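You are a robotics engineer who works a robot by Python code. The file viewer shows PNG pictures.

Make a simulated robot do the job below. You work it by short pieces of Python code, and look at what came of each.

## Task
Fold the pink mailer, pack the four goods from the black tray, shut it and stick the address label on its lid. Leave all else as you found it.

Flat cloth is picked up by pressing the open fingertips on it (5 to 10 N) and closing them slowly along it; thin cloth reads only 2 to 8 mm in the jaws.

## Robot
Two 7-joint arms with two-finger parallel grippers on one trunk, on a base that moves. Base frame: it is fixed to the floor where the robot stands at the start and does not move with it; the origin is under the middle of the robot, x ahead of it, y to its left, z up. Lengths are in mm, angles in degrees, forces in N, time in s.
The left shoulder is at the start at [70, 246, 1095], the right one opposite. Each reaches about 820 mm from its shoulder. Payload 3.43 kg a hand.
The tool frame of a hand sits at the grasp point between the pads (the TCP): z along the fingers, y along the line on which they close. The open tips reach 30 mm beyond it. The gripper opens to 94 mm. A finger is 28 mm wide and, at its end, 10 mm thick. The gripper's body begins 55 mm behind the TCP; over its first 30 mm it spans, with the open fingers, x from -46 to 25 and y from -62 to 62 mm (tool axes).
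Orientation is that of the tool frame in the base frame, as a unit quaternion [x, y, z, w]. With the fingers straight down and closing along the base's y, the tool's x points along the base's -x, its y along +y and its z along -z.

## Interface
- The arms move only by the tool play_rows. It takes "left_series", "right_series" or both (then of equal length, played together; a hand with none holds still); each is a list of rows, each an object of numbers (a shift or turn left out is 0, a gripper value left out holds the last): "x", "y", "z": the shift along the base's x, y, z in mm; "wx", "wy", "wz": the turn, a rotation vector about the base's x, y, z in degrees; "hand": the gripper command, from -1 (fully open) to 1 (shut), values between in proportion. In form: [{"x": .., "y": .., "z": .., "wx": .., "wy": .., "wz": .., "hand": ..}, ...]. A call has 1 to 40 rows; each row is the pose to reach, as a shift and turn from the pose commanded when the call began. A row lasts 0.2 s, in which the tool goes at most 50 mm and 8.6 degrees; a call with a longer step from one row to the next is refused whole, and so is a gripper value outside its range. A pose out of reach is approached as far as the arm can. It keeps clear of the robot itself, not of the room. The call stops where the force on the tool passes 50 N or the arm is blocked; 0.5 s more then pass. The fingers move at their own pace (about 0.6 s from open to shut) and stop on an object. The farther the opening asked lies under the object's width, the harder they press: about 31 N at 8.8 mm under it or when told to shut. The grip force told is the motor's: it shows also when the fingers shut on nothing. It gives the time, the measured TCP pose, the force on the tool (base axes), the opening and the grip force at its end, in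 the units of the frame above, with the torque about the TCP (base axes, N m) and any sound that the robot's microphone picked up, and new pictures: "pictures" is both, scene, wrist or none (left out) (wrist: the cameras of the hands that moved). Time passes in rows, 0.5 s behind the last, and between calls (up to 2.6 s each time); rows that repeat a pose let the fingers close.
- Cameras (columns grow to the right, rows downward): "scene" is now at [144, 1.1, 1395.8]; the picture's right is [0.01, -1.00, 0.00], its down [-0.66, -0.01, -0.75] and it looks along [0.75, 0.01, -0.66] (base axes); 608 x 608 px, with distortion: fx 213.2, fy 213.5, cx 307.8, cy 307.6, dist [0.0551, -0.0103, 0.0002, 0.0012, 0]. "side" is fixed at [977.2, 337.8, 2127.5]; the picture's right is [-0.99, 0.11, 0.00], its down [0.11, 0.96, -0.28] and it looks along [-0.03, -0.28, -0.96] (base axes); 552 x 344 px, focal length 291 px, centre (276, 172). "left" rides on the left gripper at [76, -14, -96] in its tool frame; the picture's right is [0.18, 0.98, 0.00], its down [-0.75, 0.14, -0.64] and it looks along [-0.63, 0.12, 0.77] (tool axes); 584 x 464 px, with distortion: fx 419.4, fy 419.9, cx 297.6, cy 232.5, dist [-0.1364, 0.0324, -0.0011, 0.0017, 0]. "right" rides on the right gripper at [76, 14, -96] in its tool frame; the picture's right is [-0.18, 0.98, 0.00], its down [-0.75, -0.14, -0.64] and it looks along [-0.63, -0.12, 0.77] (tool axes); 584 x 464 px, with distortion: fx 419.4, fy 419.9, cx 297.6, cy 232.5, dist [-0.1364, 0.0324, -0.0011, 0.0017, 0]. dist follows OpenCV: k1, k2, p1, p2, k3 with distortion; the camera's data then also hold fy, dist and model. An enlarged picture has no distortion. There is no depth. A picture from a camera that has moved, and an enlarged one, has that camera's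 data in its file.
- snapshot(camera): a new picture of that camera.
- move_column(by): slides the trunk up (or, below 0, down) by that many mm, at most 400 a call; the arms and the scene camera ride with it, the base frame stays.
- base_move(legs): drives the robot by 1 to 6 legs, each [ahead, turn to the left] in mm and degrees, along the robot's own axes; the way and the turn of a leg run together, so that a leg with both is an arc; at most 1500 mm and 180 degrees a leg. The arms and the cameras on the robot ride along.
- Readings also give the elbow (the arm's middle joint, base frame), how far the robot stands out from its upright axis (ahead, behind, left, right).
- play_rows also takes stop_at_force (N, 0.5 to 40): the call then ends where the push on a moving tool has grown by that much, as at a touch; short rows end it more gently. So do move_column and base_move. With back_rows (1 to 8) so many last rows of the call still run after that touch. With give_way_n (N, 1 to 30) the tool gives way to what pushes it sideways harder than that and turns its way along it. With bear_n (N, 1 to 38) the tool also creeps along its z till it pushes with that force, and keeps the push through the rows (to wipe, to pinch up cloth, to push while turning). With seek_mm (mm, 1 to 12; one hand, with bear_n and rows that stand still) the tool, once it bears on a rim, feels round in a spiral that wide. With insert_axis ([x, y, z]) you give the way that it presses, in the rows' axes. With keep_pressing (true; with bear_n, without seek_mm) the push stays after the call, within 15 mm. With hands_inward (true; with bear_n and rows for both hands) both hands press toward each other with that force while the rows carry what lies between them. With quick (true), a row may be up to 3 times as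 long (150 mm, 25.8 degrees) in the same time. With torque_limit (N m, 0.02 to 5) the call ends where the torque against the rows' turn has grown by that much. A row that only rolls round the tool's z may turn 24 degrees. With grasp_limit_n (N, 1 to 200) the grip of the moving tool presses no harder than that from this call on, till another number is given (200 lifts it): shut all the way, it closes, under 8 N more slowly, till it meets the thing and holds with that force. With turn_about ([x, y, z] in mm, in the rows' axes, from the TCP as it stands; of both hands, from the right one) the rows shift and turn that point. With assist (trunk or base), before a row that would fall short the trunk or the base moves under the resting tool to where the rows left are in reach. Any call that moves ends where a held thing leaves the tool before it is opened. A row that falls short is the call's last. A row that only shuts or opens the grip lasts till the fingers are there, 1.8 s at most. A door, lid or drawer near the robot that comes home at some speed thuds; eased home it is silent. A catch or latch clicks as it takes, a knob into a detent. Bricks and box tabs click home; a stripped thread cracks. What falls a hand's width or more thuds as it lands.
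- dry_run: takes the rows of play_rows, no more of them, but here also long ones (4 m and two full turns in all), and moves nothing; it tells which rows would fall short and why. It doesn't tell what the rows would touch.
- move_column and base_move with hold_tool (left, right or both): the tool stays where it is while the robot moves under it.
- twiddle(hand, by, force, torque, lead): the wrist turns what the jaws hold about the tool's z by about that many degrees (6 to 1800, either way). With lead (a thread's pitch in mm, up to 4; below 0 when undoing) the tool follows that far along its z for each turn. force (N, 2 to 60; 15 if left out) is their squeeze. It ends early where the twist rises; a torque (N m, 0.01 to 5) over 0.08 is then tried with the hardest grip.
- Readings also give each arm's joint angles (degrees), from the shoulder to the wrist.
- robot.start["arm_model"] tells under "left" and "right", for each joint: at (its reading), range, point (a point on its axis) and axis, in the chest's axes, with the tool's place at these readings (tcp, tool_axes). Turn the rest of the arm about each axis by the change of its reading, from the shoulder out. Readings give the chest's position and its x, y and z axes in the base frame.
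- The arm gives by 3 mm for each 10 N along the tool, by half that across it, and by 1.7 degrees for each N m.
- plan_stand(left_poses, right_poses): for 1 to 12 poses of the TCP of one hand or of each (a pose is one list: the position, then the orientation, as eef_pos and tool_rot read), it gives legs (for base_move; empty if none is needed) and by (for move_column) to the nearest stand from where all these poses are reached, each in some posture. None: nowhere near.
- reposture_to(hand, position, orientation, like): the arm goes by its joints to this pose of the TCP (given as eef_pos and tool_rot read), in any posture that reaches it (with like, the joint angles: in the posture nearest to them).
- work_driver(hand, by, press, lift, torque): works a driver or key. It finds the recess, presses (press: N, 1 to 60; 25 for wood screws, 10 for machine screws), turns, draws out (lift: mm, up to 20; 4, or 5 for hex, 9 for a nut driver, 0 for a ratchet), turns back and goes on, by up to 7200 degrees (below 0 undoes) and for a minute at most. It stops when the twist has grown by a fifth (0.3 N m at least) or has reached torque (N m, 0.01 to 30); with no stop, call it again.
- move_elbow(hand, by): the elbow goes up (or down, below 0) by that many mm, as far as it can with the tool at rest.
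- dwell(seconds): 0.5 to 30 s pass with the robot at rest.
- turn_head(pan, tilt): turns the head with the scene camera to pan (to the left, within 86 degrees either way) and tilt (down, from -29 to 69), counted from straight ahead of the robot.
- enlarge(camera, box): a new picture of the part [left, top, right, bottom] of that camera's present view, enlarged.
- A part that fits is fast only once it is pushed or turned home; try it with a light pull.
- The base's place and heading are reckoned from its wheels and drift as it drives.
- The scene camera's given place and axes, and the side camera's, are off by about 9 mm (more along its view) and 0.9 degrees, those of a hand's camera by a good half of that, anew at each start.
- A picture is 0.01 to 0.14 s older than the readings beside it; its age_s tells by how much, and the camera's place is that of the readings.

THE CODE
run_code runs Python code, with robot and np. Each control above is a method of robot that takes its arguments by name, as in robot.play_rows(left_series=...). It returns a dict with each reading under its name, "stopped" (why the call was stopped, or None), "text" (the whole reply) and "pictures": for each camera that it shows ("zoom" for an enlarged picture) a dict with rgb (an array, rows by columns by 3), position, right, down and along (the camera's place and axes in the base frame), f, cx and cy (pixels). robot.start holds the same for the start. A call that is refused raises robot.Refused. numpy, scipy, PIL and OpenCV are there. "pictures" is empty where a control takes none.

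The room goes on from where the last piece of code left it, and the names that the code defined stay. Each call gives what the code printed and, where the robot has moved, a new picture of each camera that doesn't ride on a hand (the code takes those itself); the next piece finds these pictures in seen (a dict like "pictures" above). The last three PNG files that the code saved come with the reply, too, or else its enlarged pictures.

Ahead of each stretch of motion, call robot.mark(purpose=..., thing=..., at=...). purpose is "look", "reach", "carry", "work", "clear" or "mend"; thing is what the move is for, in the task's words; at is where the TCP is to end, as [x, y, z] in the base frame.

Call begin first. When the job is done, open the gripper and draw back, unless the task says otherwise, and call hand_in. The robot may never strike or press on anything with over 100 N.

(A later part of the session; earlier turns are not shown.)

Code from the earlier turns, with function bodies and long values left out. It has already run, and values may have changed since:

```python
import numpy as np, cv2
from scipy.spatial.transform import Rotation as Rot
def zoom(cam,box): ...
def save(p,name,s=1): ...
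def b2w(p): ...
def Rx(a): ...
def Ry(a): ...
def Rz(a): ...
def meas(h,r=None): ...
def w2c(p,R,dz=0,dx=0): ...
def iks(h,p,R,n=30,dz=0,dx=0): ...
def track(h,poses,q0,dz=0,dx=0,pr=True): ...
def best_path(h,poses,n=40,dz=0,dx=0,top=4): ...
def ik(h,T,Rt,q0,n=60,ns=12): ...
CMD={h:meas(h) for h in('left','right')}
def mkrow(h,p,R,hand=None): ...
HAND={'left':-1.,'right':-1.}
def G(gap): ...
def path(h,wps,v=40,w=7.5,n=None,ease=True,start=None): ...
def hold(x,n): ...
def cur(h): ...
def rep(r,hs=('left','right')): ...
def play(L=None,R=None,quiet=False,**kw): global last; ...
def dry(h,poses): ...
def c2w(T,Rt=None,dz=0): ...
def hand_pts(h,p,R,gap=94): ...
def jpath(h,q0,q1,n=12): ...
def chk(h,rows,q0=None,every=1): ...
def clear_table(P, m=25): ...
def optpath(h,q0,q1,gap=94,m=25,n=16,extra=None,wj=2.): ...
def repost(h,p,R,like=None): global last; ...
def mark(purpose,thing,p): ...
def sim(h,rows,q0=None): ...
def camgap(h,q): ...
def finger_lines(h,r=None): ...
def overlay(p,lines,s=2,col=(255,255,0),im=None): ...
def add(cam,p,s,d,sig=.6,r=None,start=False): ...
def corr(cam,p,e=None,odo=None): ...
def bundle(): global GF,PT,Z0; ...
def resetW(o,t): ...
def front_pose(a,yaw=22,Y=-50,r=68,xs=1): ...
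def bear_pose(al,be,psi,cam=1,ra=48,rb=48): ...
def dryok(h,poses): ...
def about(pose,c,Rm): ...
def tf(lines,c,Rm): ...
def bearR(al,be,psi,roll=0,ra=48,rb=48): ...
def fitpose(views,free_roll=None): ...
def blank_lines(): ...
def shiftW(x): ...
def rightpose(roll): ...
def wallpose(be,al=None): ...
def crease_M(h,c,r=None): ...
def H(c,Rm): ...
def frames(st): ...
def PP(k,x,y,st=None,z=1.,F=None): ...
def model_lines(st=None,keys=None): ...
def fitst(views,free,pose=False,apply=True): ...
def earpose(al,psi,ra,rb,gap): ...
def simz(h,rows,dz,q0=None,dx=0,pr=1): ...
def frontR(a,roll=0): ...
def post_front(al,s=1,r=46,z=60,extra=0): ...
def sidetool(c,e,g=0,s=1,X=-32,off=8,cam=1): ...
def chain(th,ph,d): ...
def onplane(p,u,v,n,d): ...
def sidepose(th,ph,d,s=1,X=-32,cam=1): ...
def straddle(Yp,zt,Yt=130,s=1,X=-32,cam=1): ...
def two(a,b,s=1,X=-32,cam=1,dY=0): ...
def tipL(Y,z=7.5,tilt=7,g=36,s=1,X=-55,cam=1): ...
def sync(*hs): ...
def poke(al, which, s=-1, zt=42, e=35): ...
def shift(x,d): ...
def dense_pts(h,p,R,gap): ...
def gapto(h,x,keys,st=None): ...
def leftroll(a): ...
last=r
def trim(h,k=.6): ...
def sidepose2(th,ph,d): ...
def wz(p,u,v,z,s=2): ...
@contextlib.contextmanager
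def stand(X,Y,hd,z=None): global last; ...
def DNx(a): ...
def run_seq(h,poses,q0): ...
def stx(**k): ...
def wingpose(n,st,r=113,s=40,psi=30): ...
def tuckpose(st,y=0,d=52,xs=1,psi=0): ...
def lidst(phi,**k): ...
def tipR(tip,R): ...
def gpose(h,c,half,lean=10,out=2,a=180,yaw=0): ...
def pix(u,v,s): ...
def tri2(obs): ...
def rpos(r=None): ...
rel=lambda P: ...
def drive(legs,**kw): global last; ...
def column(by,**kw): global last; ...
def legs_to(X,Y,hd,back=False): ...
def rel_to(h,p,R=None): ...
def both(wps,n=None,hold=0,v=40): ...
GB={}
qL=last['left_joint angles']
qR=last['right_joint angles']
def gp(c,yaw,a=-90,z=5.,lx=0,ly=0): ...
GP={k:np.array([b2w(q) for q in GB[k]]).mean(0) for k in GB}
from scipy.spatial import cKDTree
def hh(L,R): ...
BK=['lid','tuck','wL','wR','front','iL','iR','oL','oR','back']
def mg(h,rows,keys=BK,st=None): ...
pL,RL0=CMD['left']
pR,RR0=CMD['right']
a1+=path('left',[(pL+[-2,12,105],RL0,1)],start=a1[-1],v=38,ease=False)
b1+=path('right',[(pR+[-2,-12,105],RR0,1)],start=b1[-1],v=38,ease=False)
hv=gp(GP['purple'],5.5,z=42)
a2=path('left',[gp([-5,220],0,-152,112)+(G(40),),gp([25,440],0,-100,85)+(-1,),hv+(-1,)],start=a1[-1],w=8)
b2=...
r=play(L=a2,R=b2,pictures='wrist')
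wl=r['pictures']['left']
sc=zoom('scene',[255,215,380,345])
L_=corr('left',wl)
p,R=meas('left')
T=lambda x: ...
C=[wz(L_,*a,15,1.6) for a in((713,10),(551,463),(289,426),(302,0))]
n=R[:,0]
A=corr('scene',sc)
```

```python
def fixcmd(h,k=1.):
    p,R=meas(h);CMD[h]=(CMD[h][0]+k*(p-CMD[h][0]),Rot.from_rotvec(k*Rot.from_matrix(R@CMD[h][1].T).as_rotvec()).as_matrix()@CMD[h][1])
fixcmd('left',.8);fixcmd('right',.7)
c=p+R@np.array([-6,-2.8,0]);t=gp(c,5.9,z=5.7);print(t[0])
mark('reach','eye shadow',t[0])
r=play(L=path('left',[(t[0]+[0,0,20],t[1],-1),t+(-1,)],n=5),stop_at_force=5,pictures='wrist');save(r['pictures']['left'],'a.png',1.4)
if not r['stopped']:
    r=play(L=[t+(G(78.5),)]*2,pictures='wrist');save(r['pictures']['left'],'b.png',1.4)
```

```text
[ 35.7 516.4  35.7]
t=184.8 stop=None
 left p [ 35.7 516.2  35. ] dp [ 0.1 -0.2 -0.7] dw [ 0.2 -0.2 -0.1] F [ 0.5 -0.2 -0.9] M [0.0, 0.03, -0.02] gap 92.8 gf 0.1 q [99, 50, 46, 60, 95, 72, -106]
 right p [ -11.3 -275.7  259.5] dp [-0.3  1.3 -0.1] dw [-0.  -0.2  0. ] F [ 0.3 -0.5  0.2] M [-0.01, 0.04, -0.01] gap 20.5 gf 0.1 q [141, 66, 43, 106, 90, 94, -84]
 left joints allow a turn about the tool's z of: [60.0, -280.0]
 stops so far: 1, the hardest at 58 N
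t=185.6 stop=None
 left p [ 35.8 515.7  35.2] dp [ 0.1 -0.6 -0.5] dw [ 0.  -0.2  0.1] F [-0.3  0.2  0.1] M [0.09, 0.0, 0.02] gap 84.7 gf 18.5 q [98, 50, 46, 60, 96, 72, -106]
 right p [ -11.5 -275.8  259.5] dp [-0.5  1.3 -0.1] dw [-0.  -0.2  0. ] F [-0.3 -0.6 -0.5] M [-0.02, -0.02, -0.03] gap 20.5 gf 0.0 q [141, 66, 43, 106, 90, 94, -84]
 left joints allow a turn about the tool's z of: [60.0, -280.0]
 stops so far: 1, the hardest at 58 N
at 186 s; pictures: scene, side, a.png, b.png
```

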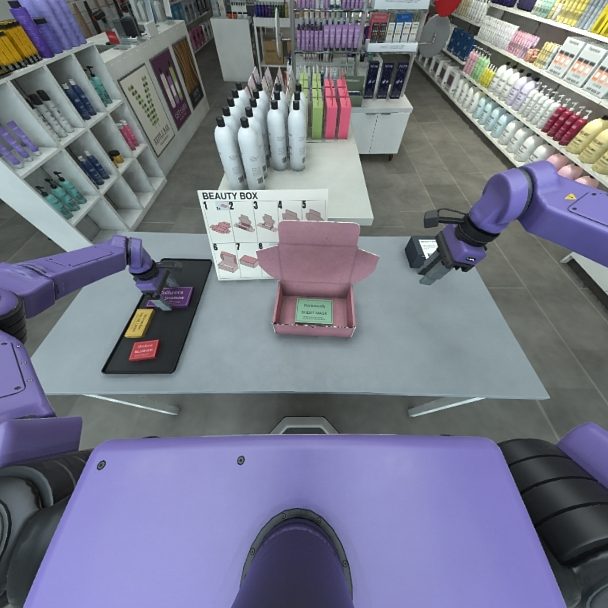

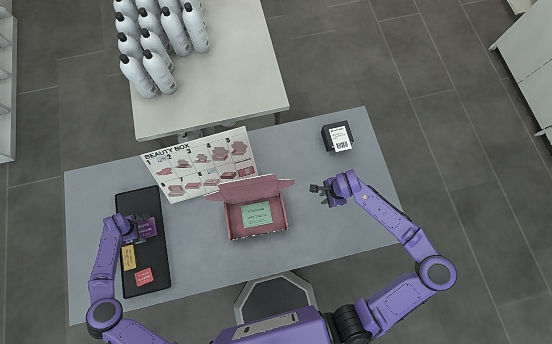

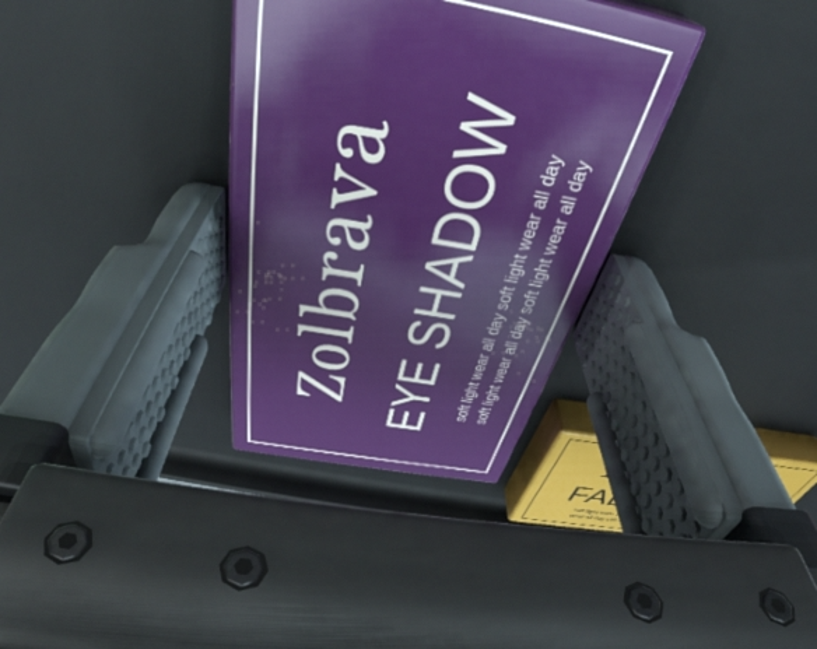

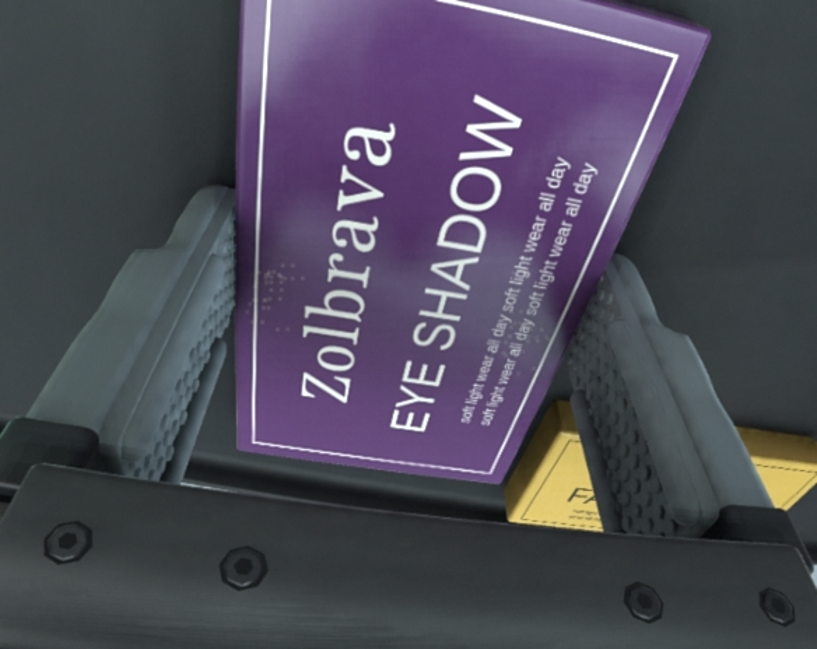

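```python
g=HAND['left'];p0,R0=CMD['left']
rows=path('left',[(p0+[0,-3,28],R0,g),gp([10,400],4,z=85)+(g,),gp([0,220],2,z=112)+(g,),gp([4,35],0,z=112)+(g,),gp([7,-1],0,z=80)+(g,),gp([8,-1],0,z=30)+(g,),gp([8,-1],0,z=16.8)+(g,)],v=40)
print(len(rows),mg('left',rows),dryok('left',rows),hh(rows,[CMD['right']+(G(20),)]))
mark('carry','eye shadow',rows[-1][0]);r=play(L=rows,pictures='wrist');save(r['pictures']['left'],'a.png',1.4)
```

```text
18 (17, 'back') (True, 'every row is in reach') 155
t=189.8 stop=None
 left p [ 7.5 -4.1 47.1] dp [-0.5 -3.1  0.3] dw [-0.3 -0.1  0.1] F [-0.1  0.2 -0.9] M [-0.01, -0.01, 0.0] gap 84.7 gf 18.9 q [97, 0, 58, 72, 88, 73, -49]
 right p [ -11.3 -275.9  259.4] dp [-0.3  1.1 -0.2] dw [-0.  -0.2  0. ] F [ 0.4 -0.2 -0.2] M [0.01, -0.02, -0.01] gap 20.5 gf 0.0 q [141, 66, 43, 106, 90, 94, -84]
 left joints allow a turn about the tool's z of: [120.0, -220.0]
 stops so far: 1, the hardest at 58 N
at 190 s; pictures: scene, side, a.png
```

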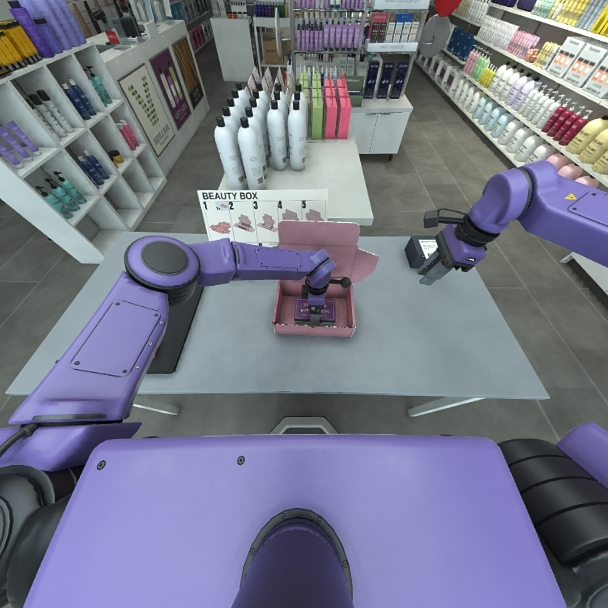

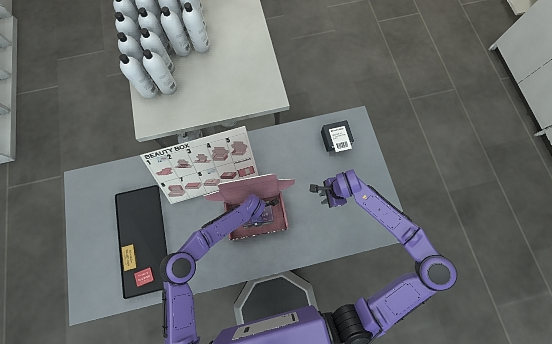

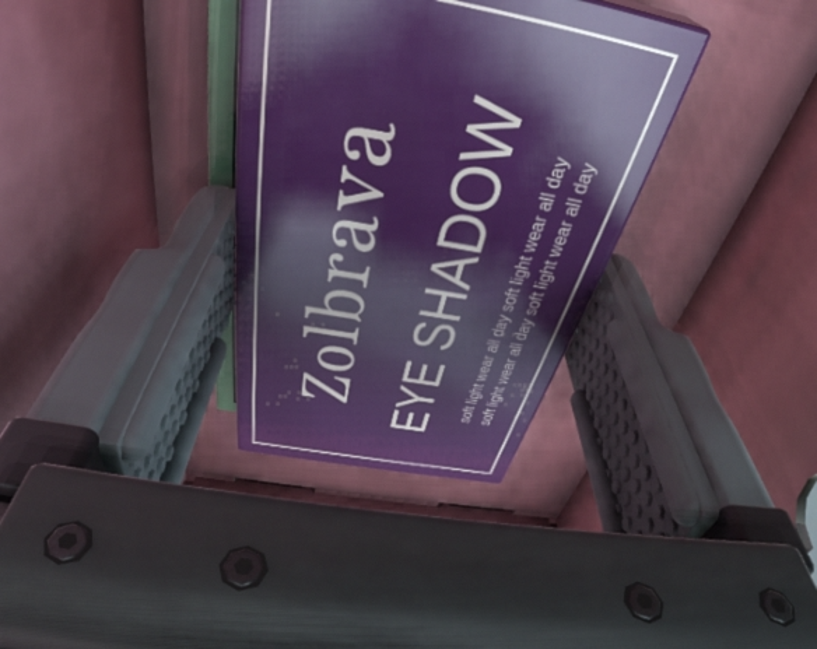

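```python
p0,R0=CMD['left'];p1=p0+[0,0,-1.8]
a1=[(p1,R0,HAND['left']),(p1,R0,-1),(p1+[0,0,6],R0,-1)]
hv=gp(GP['red']+[1,0,0],11,z=40)
a2=path('left',[gp([6,0],0,z=70)+(-1,),gp([-5,30],0,z=110)+(G(85),),gp([-70,200],4,z=108)+(G(76),),gp([-150,440],10,z=70)+(G(74),),hv+(G(74),)],start=a1[-1])
print(len(a2),mg('left',a1+a2),dryok('left',a1+a2))
mark('clear','eye shadow',a1[-1][0]);play(L=a1,quiet=True)
mark('reach','blusher',hv[0]);r=play(L=a2,pictures='wrist');wl=r['pictures']['left'];save(wl,'a.png',1.6)
sc=zoom('scene',[255,215,380,345]);save(sc,'b.png',1.7)
```

```text
17 (9, 'back') (True, 'every row is in reach')
t=195.2 stop=None
 left p [-163.8  508.9   72. ] dp [-0.7  0.3  2. ] dw [-0.3 -0.2 -0. ] F [ 0.3  0.4 -0.2] M [-0.0, -0.02, -0.01] gap 74.8 gf 0.0 q [140, 108, 32, 112, 41, 105, -103]
 right p [ -11.4 -275.8  259.5] dp [-0.4  1.3 -0.1] dw [-0.  -0.2  0. ] F [ 0.1 -0.1  0.2] M [-0.01, -0.03, 0.0] gap 20.5 gf 0.1 q [141, 66, 43, 106, 90, 94, -84]
 left joints allow a turn about the tool's z of: [70.0, -310.0]
 stops so far: 1, the hardest at 58 N
at 195 s; pictures: scene, side, a.png, b.png
```

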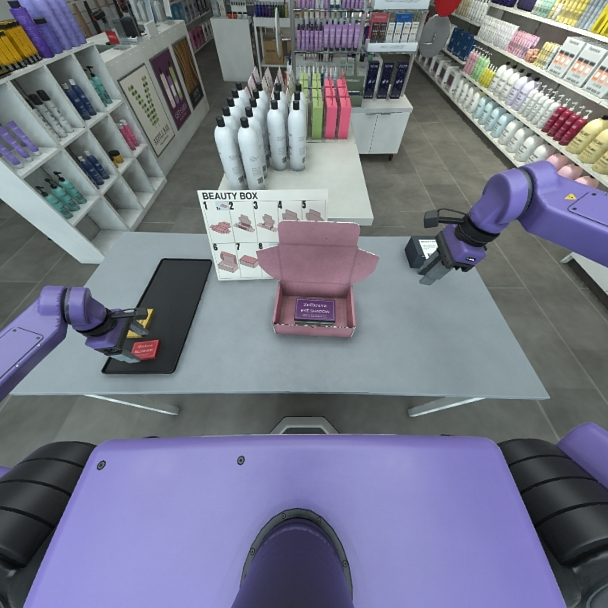

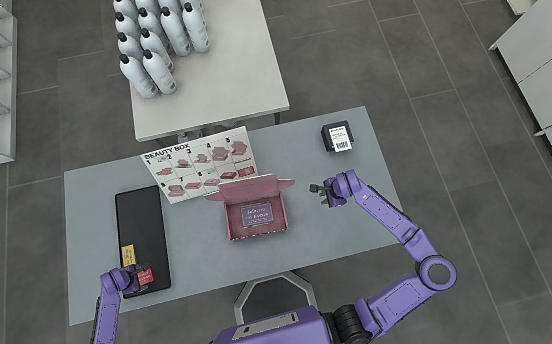

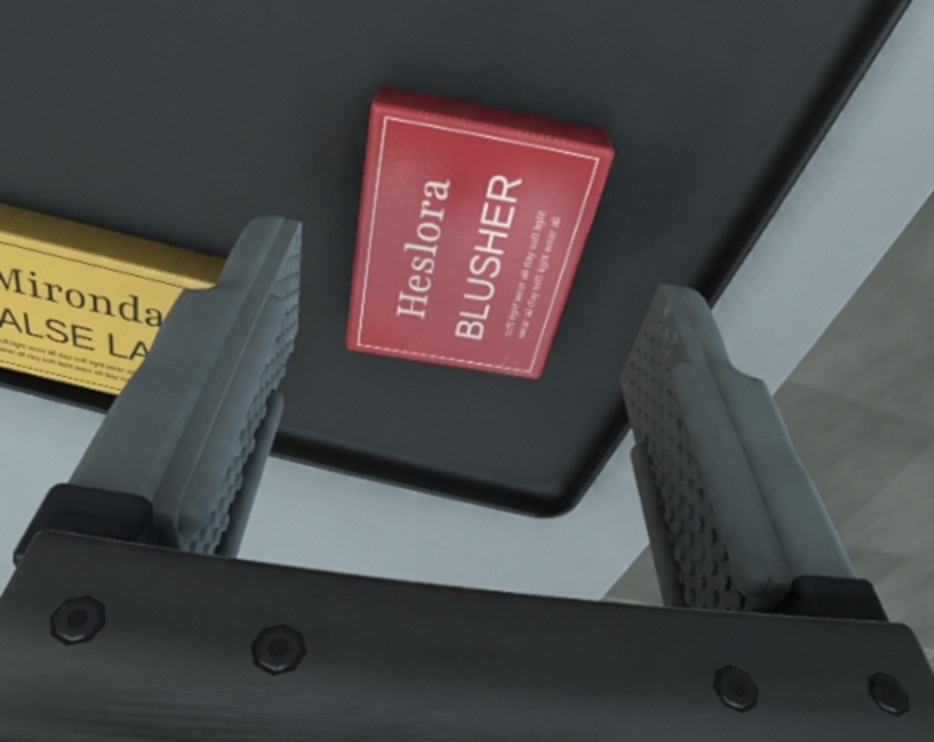

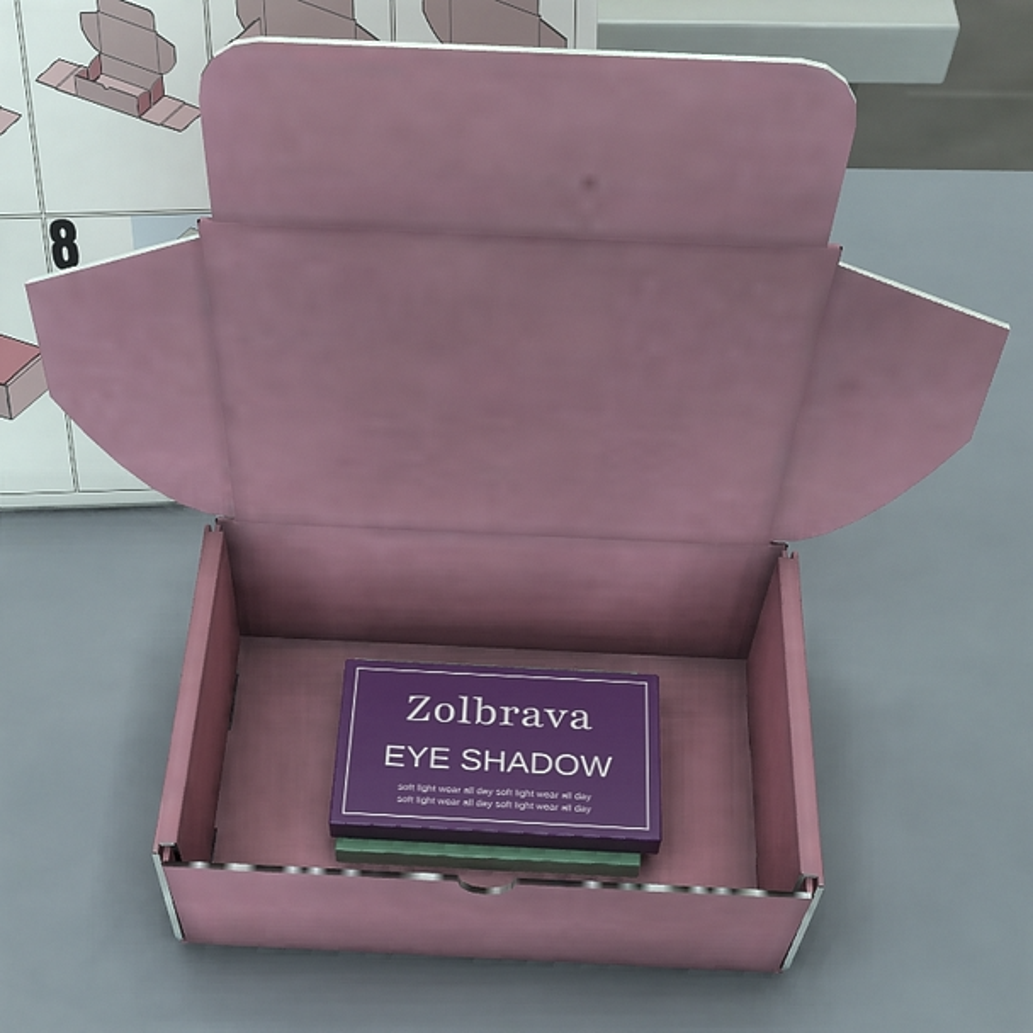

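```python
L_=corr('left',wl);p,R=meas('left');T=lambda x:R.T@(x-p)
C=np.array([T(wz(L_,*a,16,1.6)) for a in((372,104),(614,153),(540,379),(346,349))]);print(C,C.mean(0))
e=C[0]+C[1]-C[2]-C[3];dy=np.degrees(np.arctan2(e[1],e[0]));print(dy)
fixcmd('left',.7)
c=p+R@(C.mean(0)*[1,1,0]+[0,.85,0]);t=gp(c,11-dy,z=6.3);print(t[0])
assert np.abs(C.mean(0)[:2]).max()<8
mark('reach','blusher',t[0])
r=play(L=path('left',[(t[0]+[0,0,20],t[1],G(72)),t+(G(70),)],n=5),stop_at_force=5)
if not r['stopped']:
    r=play(L=[t+(G(50),)]*2,pictures='wrist');save(r['pictures']['left'],'a.png',1.2)
    if 52<r['left_finger_gap']<60:
        g=HAND['left'];p0,R0=CMD['left']
        rows=path('left',[(p0+[0,-3,28],R0,g),gp([-125,400],8,z=85)+(g,),gp([-45,220],3,z=110)+(g,),gp([0,80],0,z=108)+(g,),gp([7,50],0,z=80)+(g,),gp([7,49],0,z=40)+(g,),gp([7,49],0,z=28.6)+(g,)],v=40)
        print(len(rows),mg('left',rows),dryok('left',rows))
        mark('carry','blusher',rows[-1][0]);r=play(L=rows,pictures='wrist');save(r['pictures']['left'],'b.png',1.2)
```

```text
[[ 30.8 -28.8  56.3]
 [ 30.4  26.6  56.1]
 [-38.1  26.8  55.7]
 [-38.1 -29.   55.8]] [-3.7 -1.1 56. ]
0.003847975624913956
[-164.3  512.6   36.3]
t=197.2 stop=None
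 left p [-164.   512.3   36.3] dp [ 0.3 -0.3 -0. ] dw [ 0.2  0.1 -0. ] F [ 0.4 -0.1 -0.2] M [0.03, 0.05, -0.03] gap 70.7 gf 0.1 q [143, 107, 23, 110, 42, 97, -100]
 right p [ -11.5 -275.7  259.6] dp [-0.5  1.4  0. ] dw [-0.  -0.2  0. ] F [-0.2  0.5 -0.9] M [0.01, -0.02, 0.01] gap 20.5 gf 0.1 q [141, 66, 43, 106, 90, 94, -84]
 left joints allow a turn about the tool's z of: [80.0, -310.0]
 stops so far: 1, the hardest at 58 N
t=197.9 stop=None
 left p [-163.9  512.4   36.1] dp [ 0.4 -0.2 -0.2] dw [ 0.2  0.1 -0. ] F [ 0.4 -0.3  0.2] M [-0.0, -0.01, -0.02] gap 55.4 gf 16.6 q [143, 107, 23, 110, 42, 97, -100]
 right p [ -11.5 -275.7  259.5] dp [-0.5  1.4 -0.1] dw [-0.  -0.2  0. ] F [ 0.8 -0.4  0. ] M [0.02, -0.0, 0.0] gap 20.5 gf 0.1 q [141, 66, 43, 106, 90, 94, -84]
 left joints allow a turn about the tool's z of: [80.0, -310.0]
 stops so far: 1, the hardest at 58 N
17 (23, 'lid') (True, 'every row is in reach')
t=201.9 stop=None
 left p [ 8.5 47.7 58.1] dp [ 1.5 -1.3 -0.5] dw [-0.  -0.2  0.2] F [-0.   1.9  6.8] M [-0.03, 0.08, -0.02] gap 55.4 gf 15.7 q [101, 8, 56, 79, 89, 72, -50]
 right p [ -13.5 -275.3  260.5] dp [-2.5  1.8  0.9] dw [-0.  -0.2  0. ] F [ 0.6 -0.3 -0.4] M [0.02, -0.0, -0.01] gap 20.5 gf 0.0 q [141, 66, 43, 106, 90, 94, -84]
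 left joints allow a turn about the tool's z of: [120.0, -220.0]
 stops so far: 1, the hardest at 58 N
at 202 s; pictures: scene, side, a.png, b.png
```

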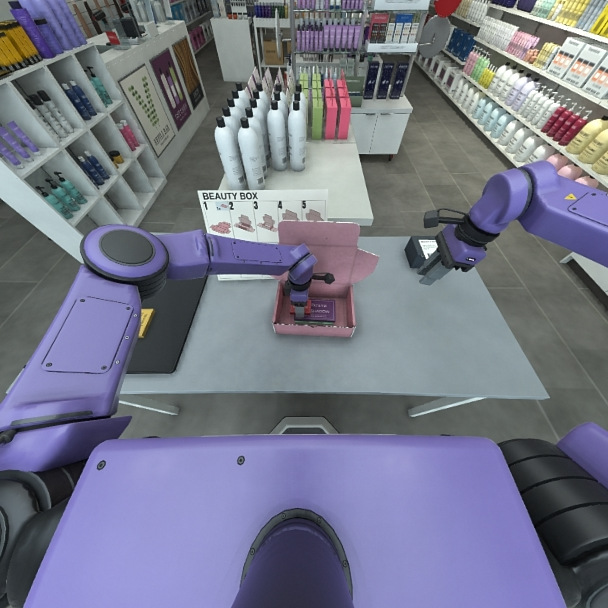

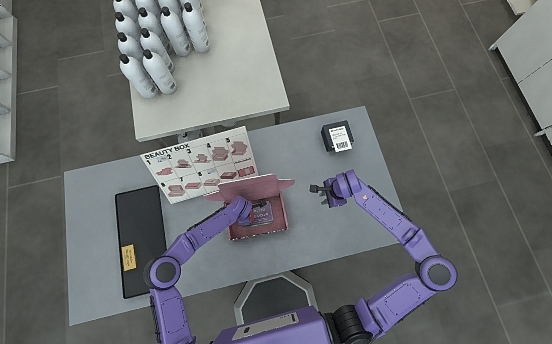

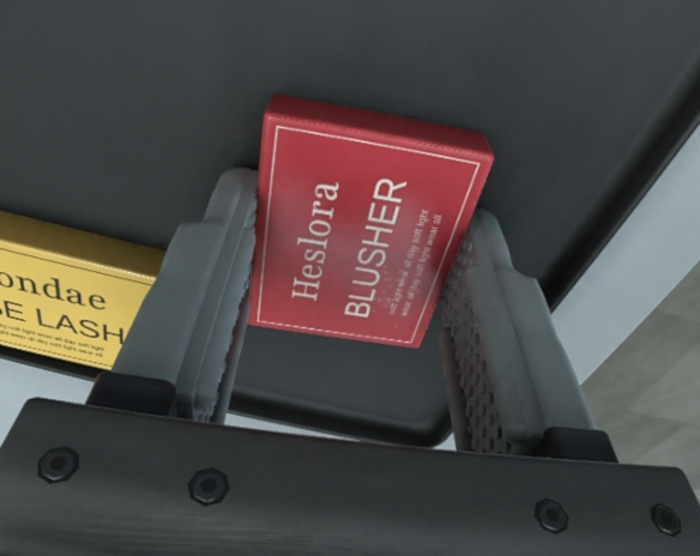

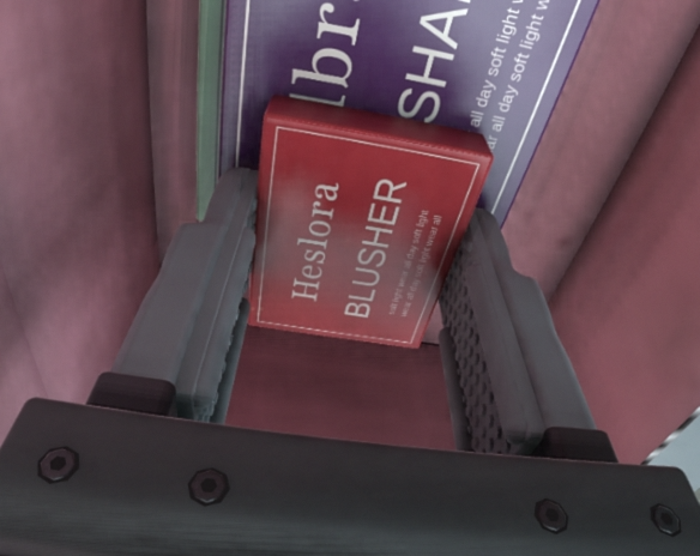

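```python
p0,R0=CMD['left']
a1=[(p0+[0,0,1],R0,G(66)),(p0+[0,0,5],R0,G(66))]
hv=gp([-74,566.5],5,a=0,z=38)
a2=path('left',[gp([6,50],0,z=78)+(G(66),),gp([-10,85],0,-85,z=112)+(G(66),),gp([-70,290],4,-48,z=108)+(G(64),),gp([-76,510],5,-8,z=68)+(G(64),),hv+(G(64),)],start=a1[-1],w=8)
print(len(a2),mg('left',a1+a2),dryok('left',a1+a2))
mark('clear','blusher',a1[-1][0]);play(L=a1,quiet=True)
mark('reach','false lashes',hv[0]);r=play(L=a2,pictures='wrist');wl=r['pictures']['left'];save(wl,'a.png',1.6)
sc=zoom('scene',[255,215,380,345]);save(sc,'b.png',1.7)
```

```text
17 (23, 'lid') (True, 'every row is in reach')
t=206.7 stop=None
 left p [-74.1 567.9  66.1] dp [-0.1  1.4 -1.9] dw [ 0.1 -0.1 -0.1] F [0.5 1.2 0.1] M [0.03, 0.01, 0.01] gap 64.6 gf 0.1 q [125, 74, 28, 84, 82, 75, -17]
 right p [ -11.6 -276.7  259.5] dp [-0.6  0.4 -0.1] dw [-0.  -0.2  0. ] F [-0.8  0.5 -0.4] M [0.0, 0.0, -0.04] gap 20.5 gf 0.0 q [141, 66, 43, 106, 90, 94, -84]
 left joints allow a turn about the tool's z of: [150.0, -190.0]
 stops so far: 1, the hardest at 58 N
at 207 s; pictures: scene, side, a.png, b.png
```

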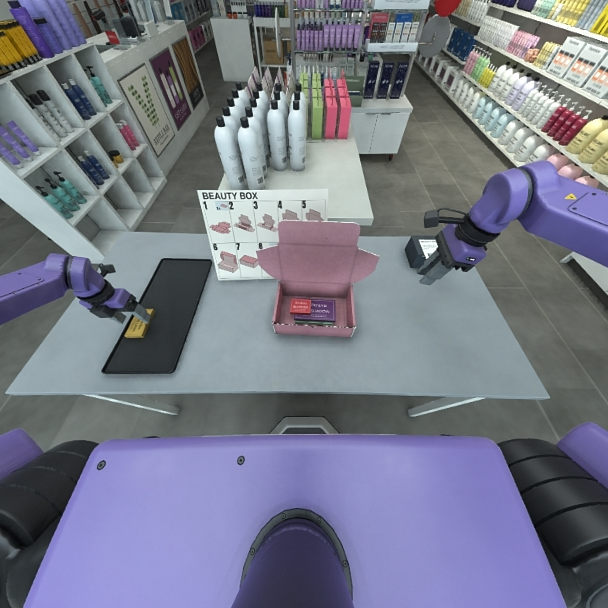

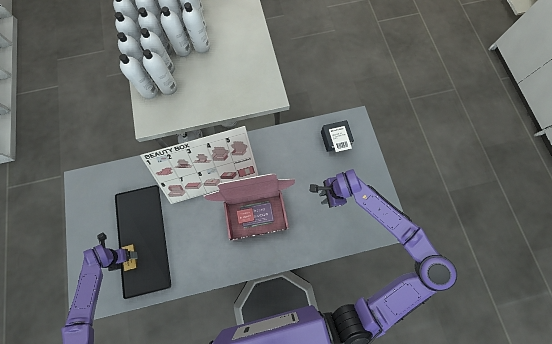

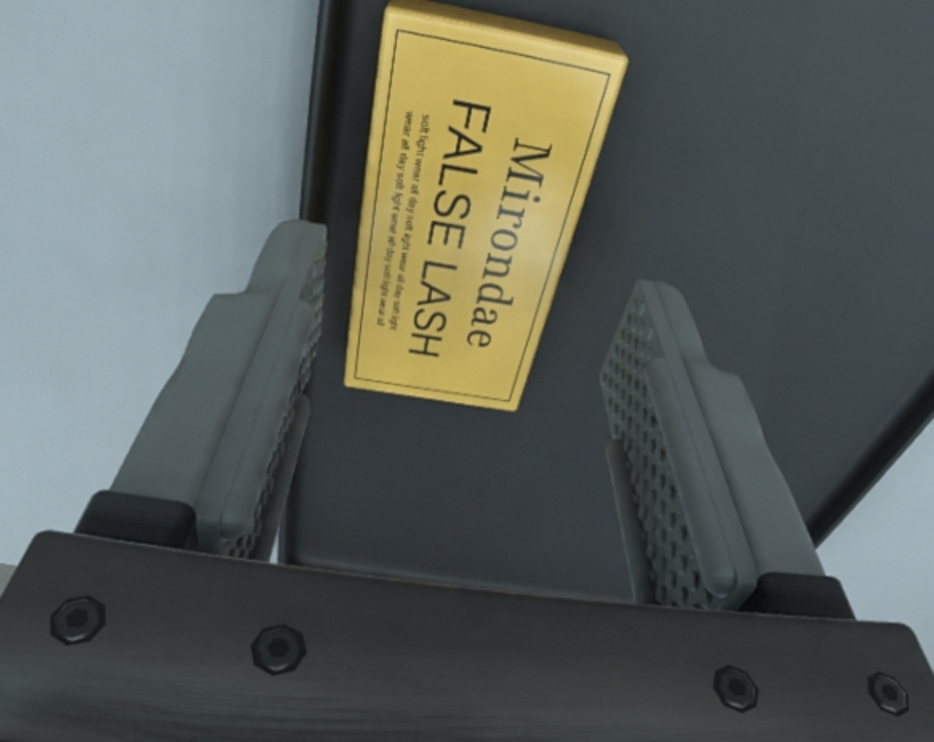

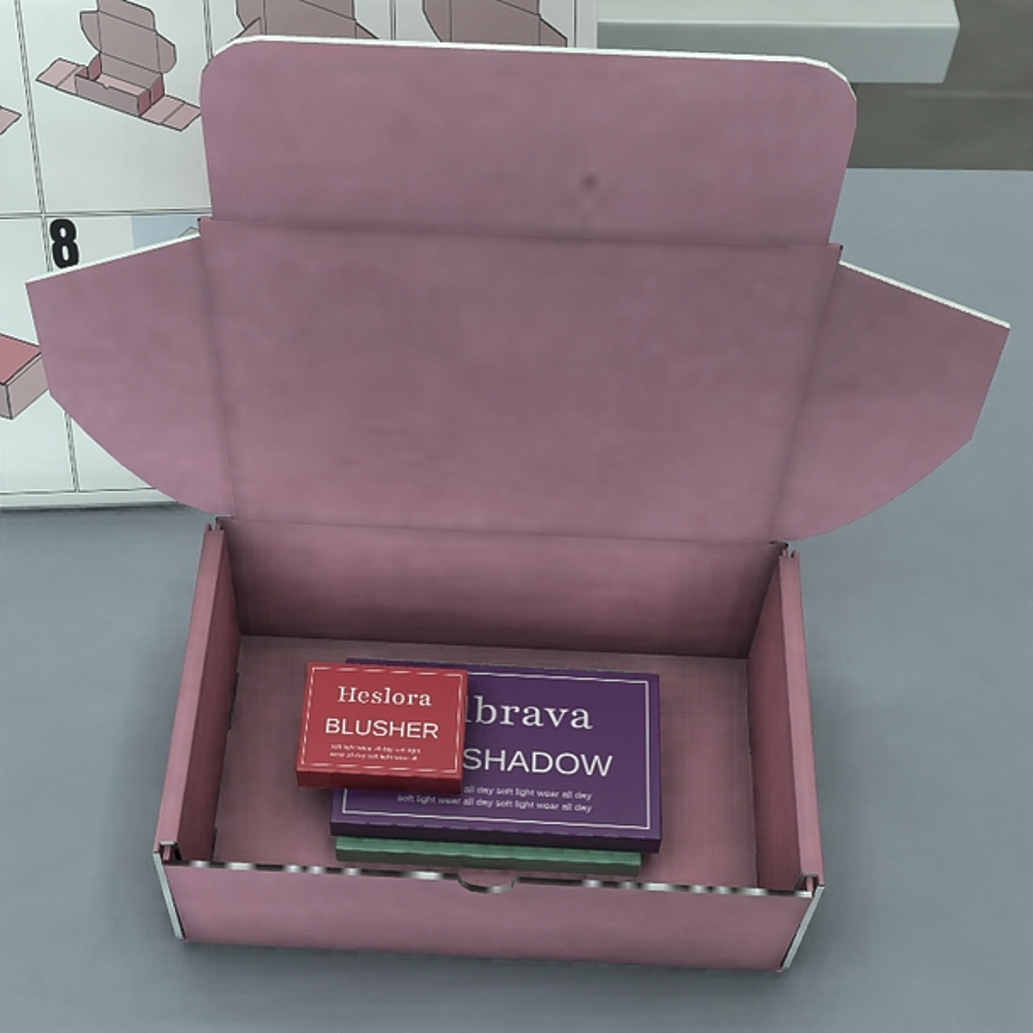

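```python
L_=corr('left',wl);p,R=meas('left');T=lambda x:R.T@(x-p)
C=np.array([T(wz(L_,*a,16,1.6)) for a in((385,11),(628,57),(517,412),(344,386))]);print(C,C.mean(0))
print('rim outer',[T(wz(L_,*a,11,1.6)) for a in((320,0),(300,210),(279,545))])
print('rim inner top',[T(wz(L_,*a,11,1.6)) for a in((331,0),(311,210),(287,545))])
print('rim foot',[T(wz(L_,*a,4,1.6)) for a in((352,0),(330,210),(303,545))])
n=R[:,0];print('tips',[T(onplane(L_,*pix(*a,1.6),n,n@p+13)) for a in((326,226),(640,281),(272,232))])
zz=zoom('left',[160,0,300,140]);save(zz,'a.png',1.5)
A=corr('scene',sc);print('red',[wz(A,*a,38.5,1.7) for a in((307,662),(467,671),(463,779),(296,771))],'purple',[wz(A,*a,25.7,1.7) for a in((660,675),(662,840),(330,823))])
```

```text
[[ 53.2 -26.7  50.2]
 [ 54.   22.5  50.2]
 [-45.2  22.5  50. ]
 [-45.  -27.3  50.1]] [ 4.3 -2.2 50.1]
rim outer [array([ 52.1, -40.4,  55.2]), array([  4.4, -42.1,  55.2]), array([-132.9,  -47.2,   55. ])]
rim inner top [array([ 52.5, -38.2,  55.2]), array([  4.8, -39.5,  55.2]), array([-132.2,  -44.2,   55. ])]
rim foot [array([ 51.8, -34.9,  62.2]), array([  2. , -36. ,  62.1]), array([-141. ,  -39.4,   61.9])]
tips [array([ 13. , -32.5,  33.9]), array([13. , 35.7, 33.4]), array([ 13. , -42.3,  28.1])]
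red [array([37.5, 81.7, 38.5]), array([37.4, 12. , 38.5]), array([-17.3,  10.8,  38.5]), array([-18.1,  80.6,  38.5])] purple [array([ 49.9, -73.3,  25.7]), array([-33.7, -73.4,  25.7]), array([-34.8,  65.3,  25.7])]
at 207 s; pictures: a.png
```

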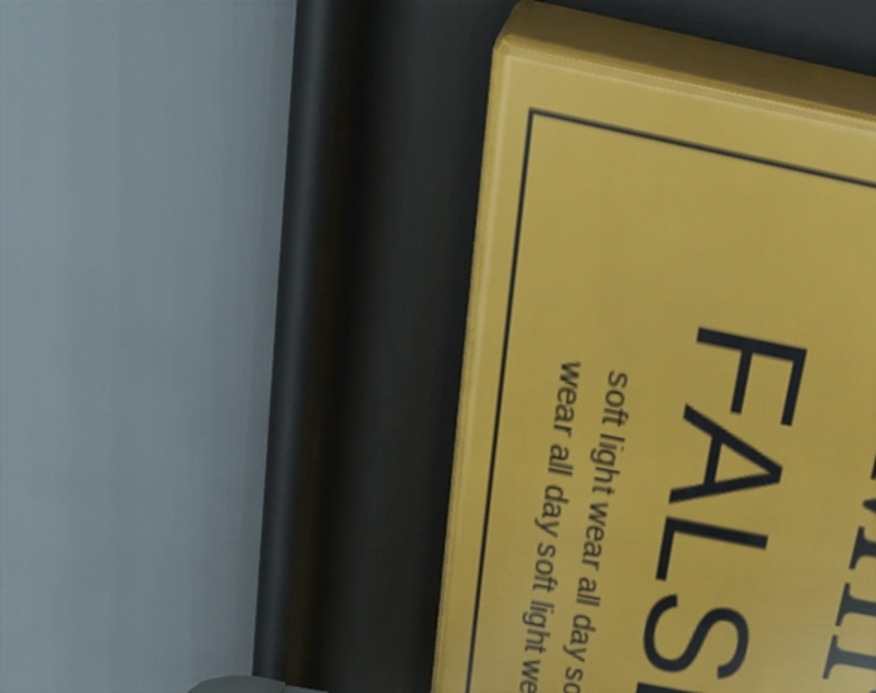

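```python
p0,R0=CMD['left'];off=p0-p
def tl(x,y,z): q=p+R@np.array([x,y,0]);q[2]=z+30;return (q+off,R0,G(64))
rows=path('left',[tl(2,4.0,24),tl(2,4.2,14),tl(2,5.6,9.5),tl(2,6.2,8)],n=6)
mark('reach','false lashes',rows[-1][0])
r=play(L=rows,stop_at_force=3,pictures='wrist');save(r['pictures']['left'],'a.png',1.4)
```

```text
t=208.6 stop=stopped in row 6 (left hand): the force on the tool changed by as much as was asked; the commanded pose now lies on the row's line, as far along as the tool got
 left p [-70.6 562.4  47. ] dp [0. 0. 0.] dw [0. 0. 0.] F [-0.2 -1.1  0.2] M [0.03, 0.01, -0.05] gap 64.5 gf 0.0 q [120, 71, 29, 83, 85, 71, -15]
 right p [ -11.6 -276.7  259.4] dp [-0.6  0.4 -0.2] dw [-0.  -0.2  0. ] F [ 0.   0.2 -0.4] M [0.01, -0.01, 0.01] gap 20.5 gf 0.0 q [141, 66, 43, 106, 90, 94, -84]
 left joints allow a turn about the tool's z of: [150.0, -180.0]
 stops so far: 1, the hardest at 58 N
 stopped in row 6 (left hand): the force on the tool changed by as much as was asked; the commanded pose now lies on the row's line, as far along as the tool got
at 209 s; pictures: scene, side, a.png
```

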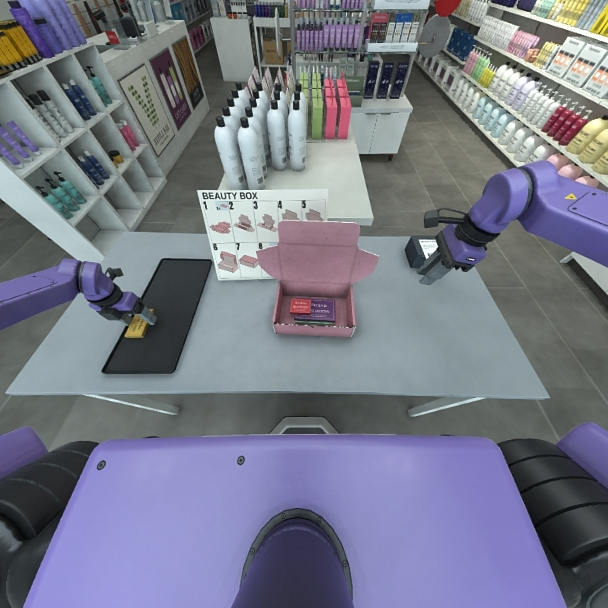

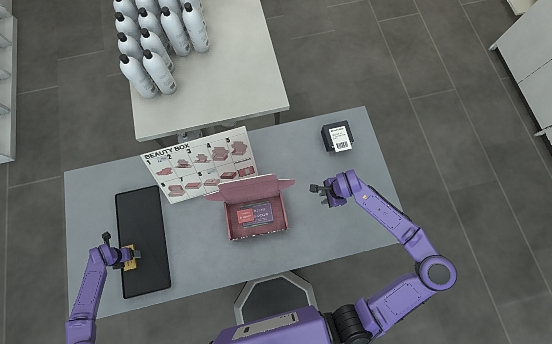

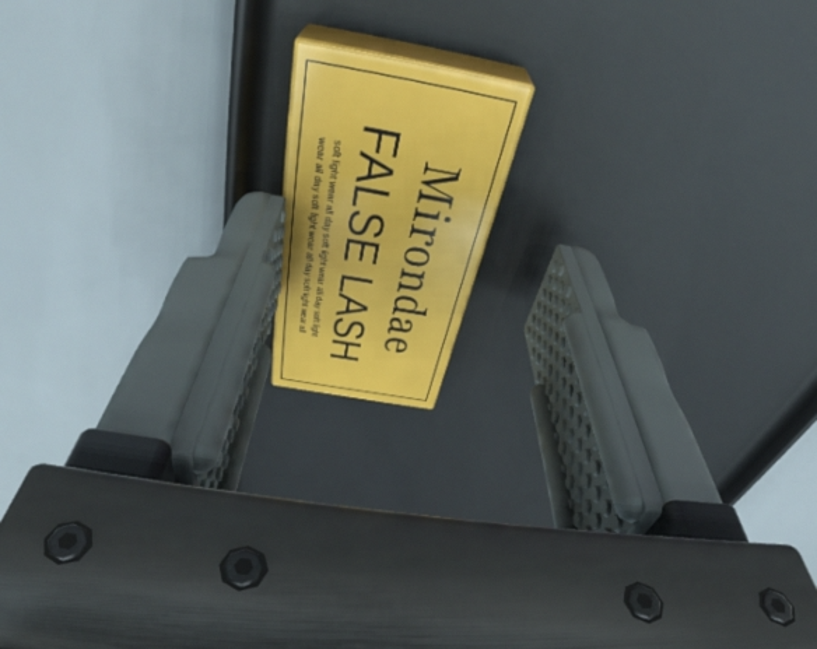

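```python
L_=corr('left',r['pictures']['left']);p,R=meas('left');T=lambda x:R.T@(x-p)
C=np.array([T(wz(L_,*a,16,1.4)) for a in((295,38),(535,86),(434,409),(271,386))]);print(C,C.mean(0))
print('rim outer',[T(wz(L_,*a,11,1.4)) for a in((235,0),(223,220))])
n=R[:,0];print('tips',[T(onplane(L_,*pix(*a,1.4),n,n@p+13)) for a in((283,199),(560,245))])
zz=zoom('left',[130,100,250,220]);save(zz,'a.png',1.5)
```

```text
[[ 49.6 -30.7  31.1]
 [ 49.4  18.6  31. ]
 [-49.6  18.5  30.9]
 [-49.6 -31.3  31.1]] [-0.1 -6.2 31. ]
rim outer [array([ 53.8, -44.2,  36.1]), array([  1.9, -46.2,  36.1])]
tips [array([ 13. , -30.8,  31.6]), array([13. , 37. , 32.4])]
at 209 s; pictures: a.png
```

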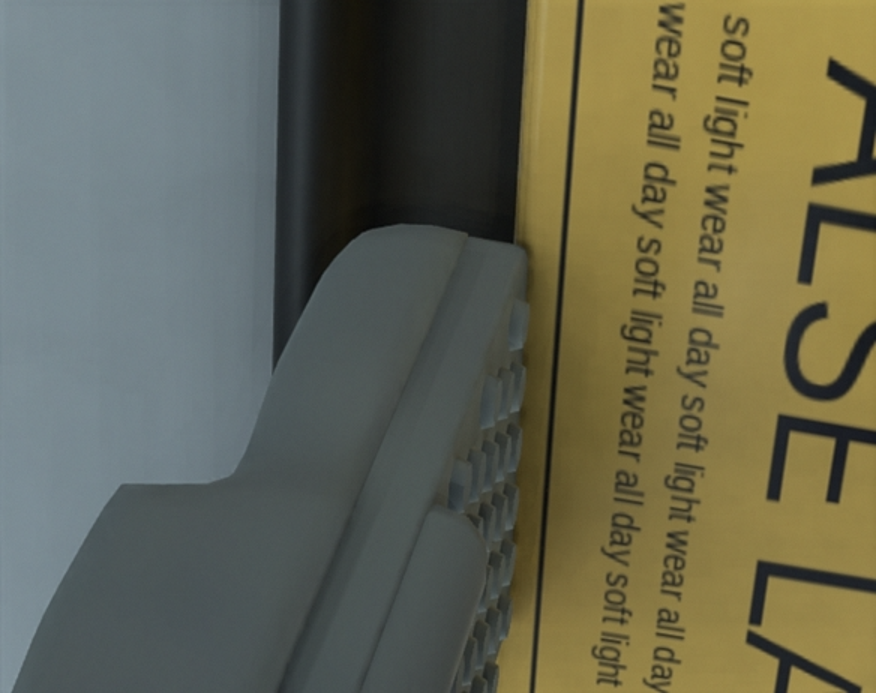

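```python
p0,R0=CMD['left'];off=p0-p
rows=[tl(0,-3.4,17.5),tl(0,-3.2,15),tl(0,-3,12),tl(0,-2.4,9.5),tl(0,-2,7.8)]
mark('mend','false lashes',rows[-1][0])
r=play(L=rows,stop_at_force=3.5,pictures='wrist');save(r['pictures']['left'],'a.png',1.2)
if meas('left')[0][2]<41:
    mark('reach','false lashes',rows[-1][0])
    t=CMD['left'];r=play(L=[(t[0],t[1],G(55)),(t[0]+[0,0,-1.2],t[1],G(44)),(t[0]+[0,0,-1.2],t[1],G(44))],pictures='wrist');save(r['pictures']['left'],'b.png',1.2)
```

```text
t=210.0 stop=stopped in row 4 (left hand): the force on the tool changed by as much as was asked; the commanded pose now lies on the row's line, as far along as the tool got
 left p [-71.5 568.   46.3] dp [0. 0. 0.] dw [0. 0. 0.] F [-0.1 -0.9  1.1] M [0.05, -0.03, -0.02] gap 64.6 gf 0.0 q [120, 72, 29, 83, 85, 71, -16]
 right p [ -11.7 -276.4  259.5] dp [-0.7  0.7 -0.1] dw [-0.  -0.2  0. ] F [0.5 0.1 0.6] M [-0.04, -0.02, -0.03] gap 20.5 gf 0.0 q [141, 66, 43, 106, 90, 94, -84]
 left joints allow a turn about the tool's z of: [150.0, -190.0]
 stops so far: 1, the hardest at 58 N
 stopped in row 4 (left hand): the force on the tool changed by as much as was asked; the commanded pose now lies on the row's line, as far along as the tool got
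at 210 s; pictures: scene, side, a.png
```

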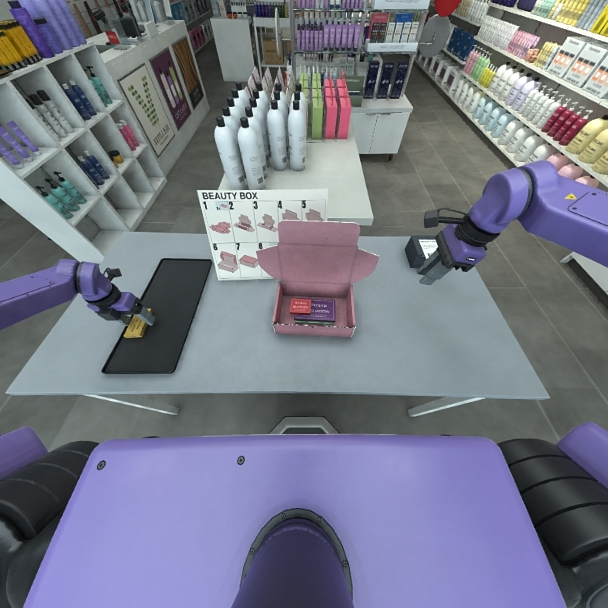

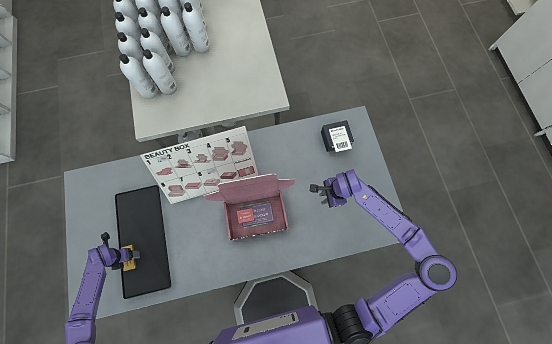

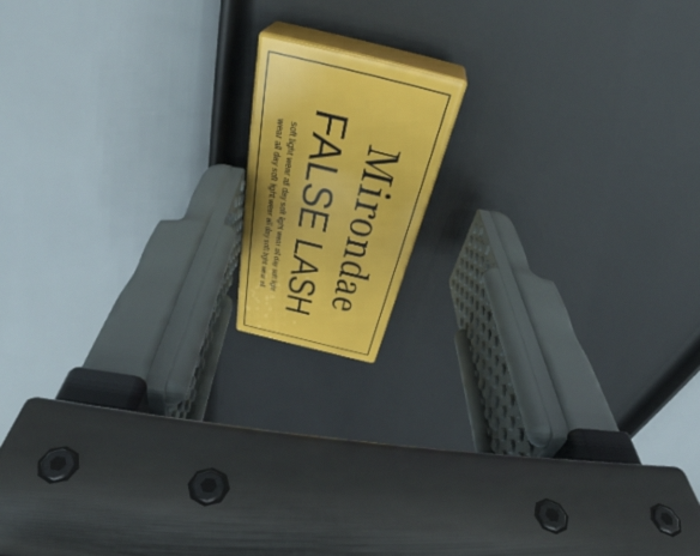

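```python
wl2=r['pictures']['left'];L_=corr('left',wl2);p,R=meas('left');T=lambda x:R.T@(x-p)
C=np.array([T(wz(L_,*a,16,1.2)) for a in((260,36),(467,85),(374,362),(236,331))]);print(C,C.mean(0))
zz=zoom('left',[130,90,250,210]);save(zz,'a.png',1.5)
ys=zoom('scene',[105,298,165,358]);save(ys,'b.png',1.6)
yd=zoom('side',[110,236,158,272]);save(yd,'c.png',1.8)
```

```text
[[ 48.9 -28.6  30.5]
 [ 47.   21.6  30.3]
 [-55.1  20.6  30.1]
 [-49.  -29.6  30.3]] [-2.  -4.  30.3]
at 210 s; pictures: a.png, b.png, c.png
```

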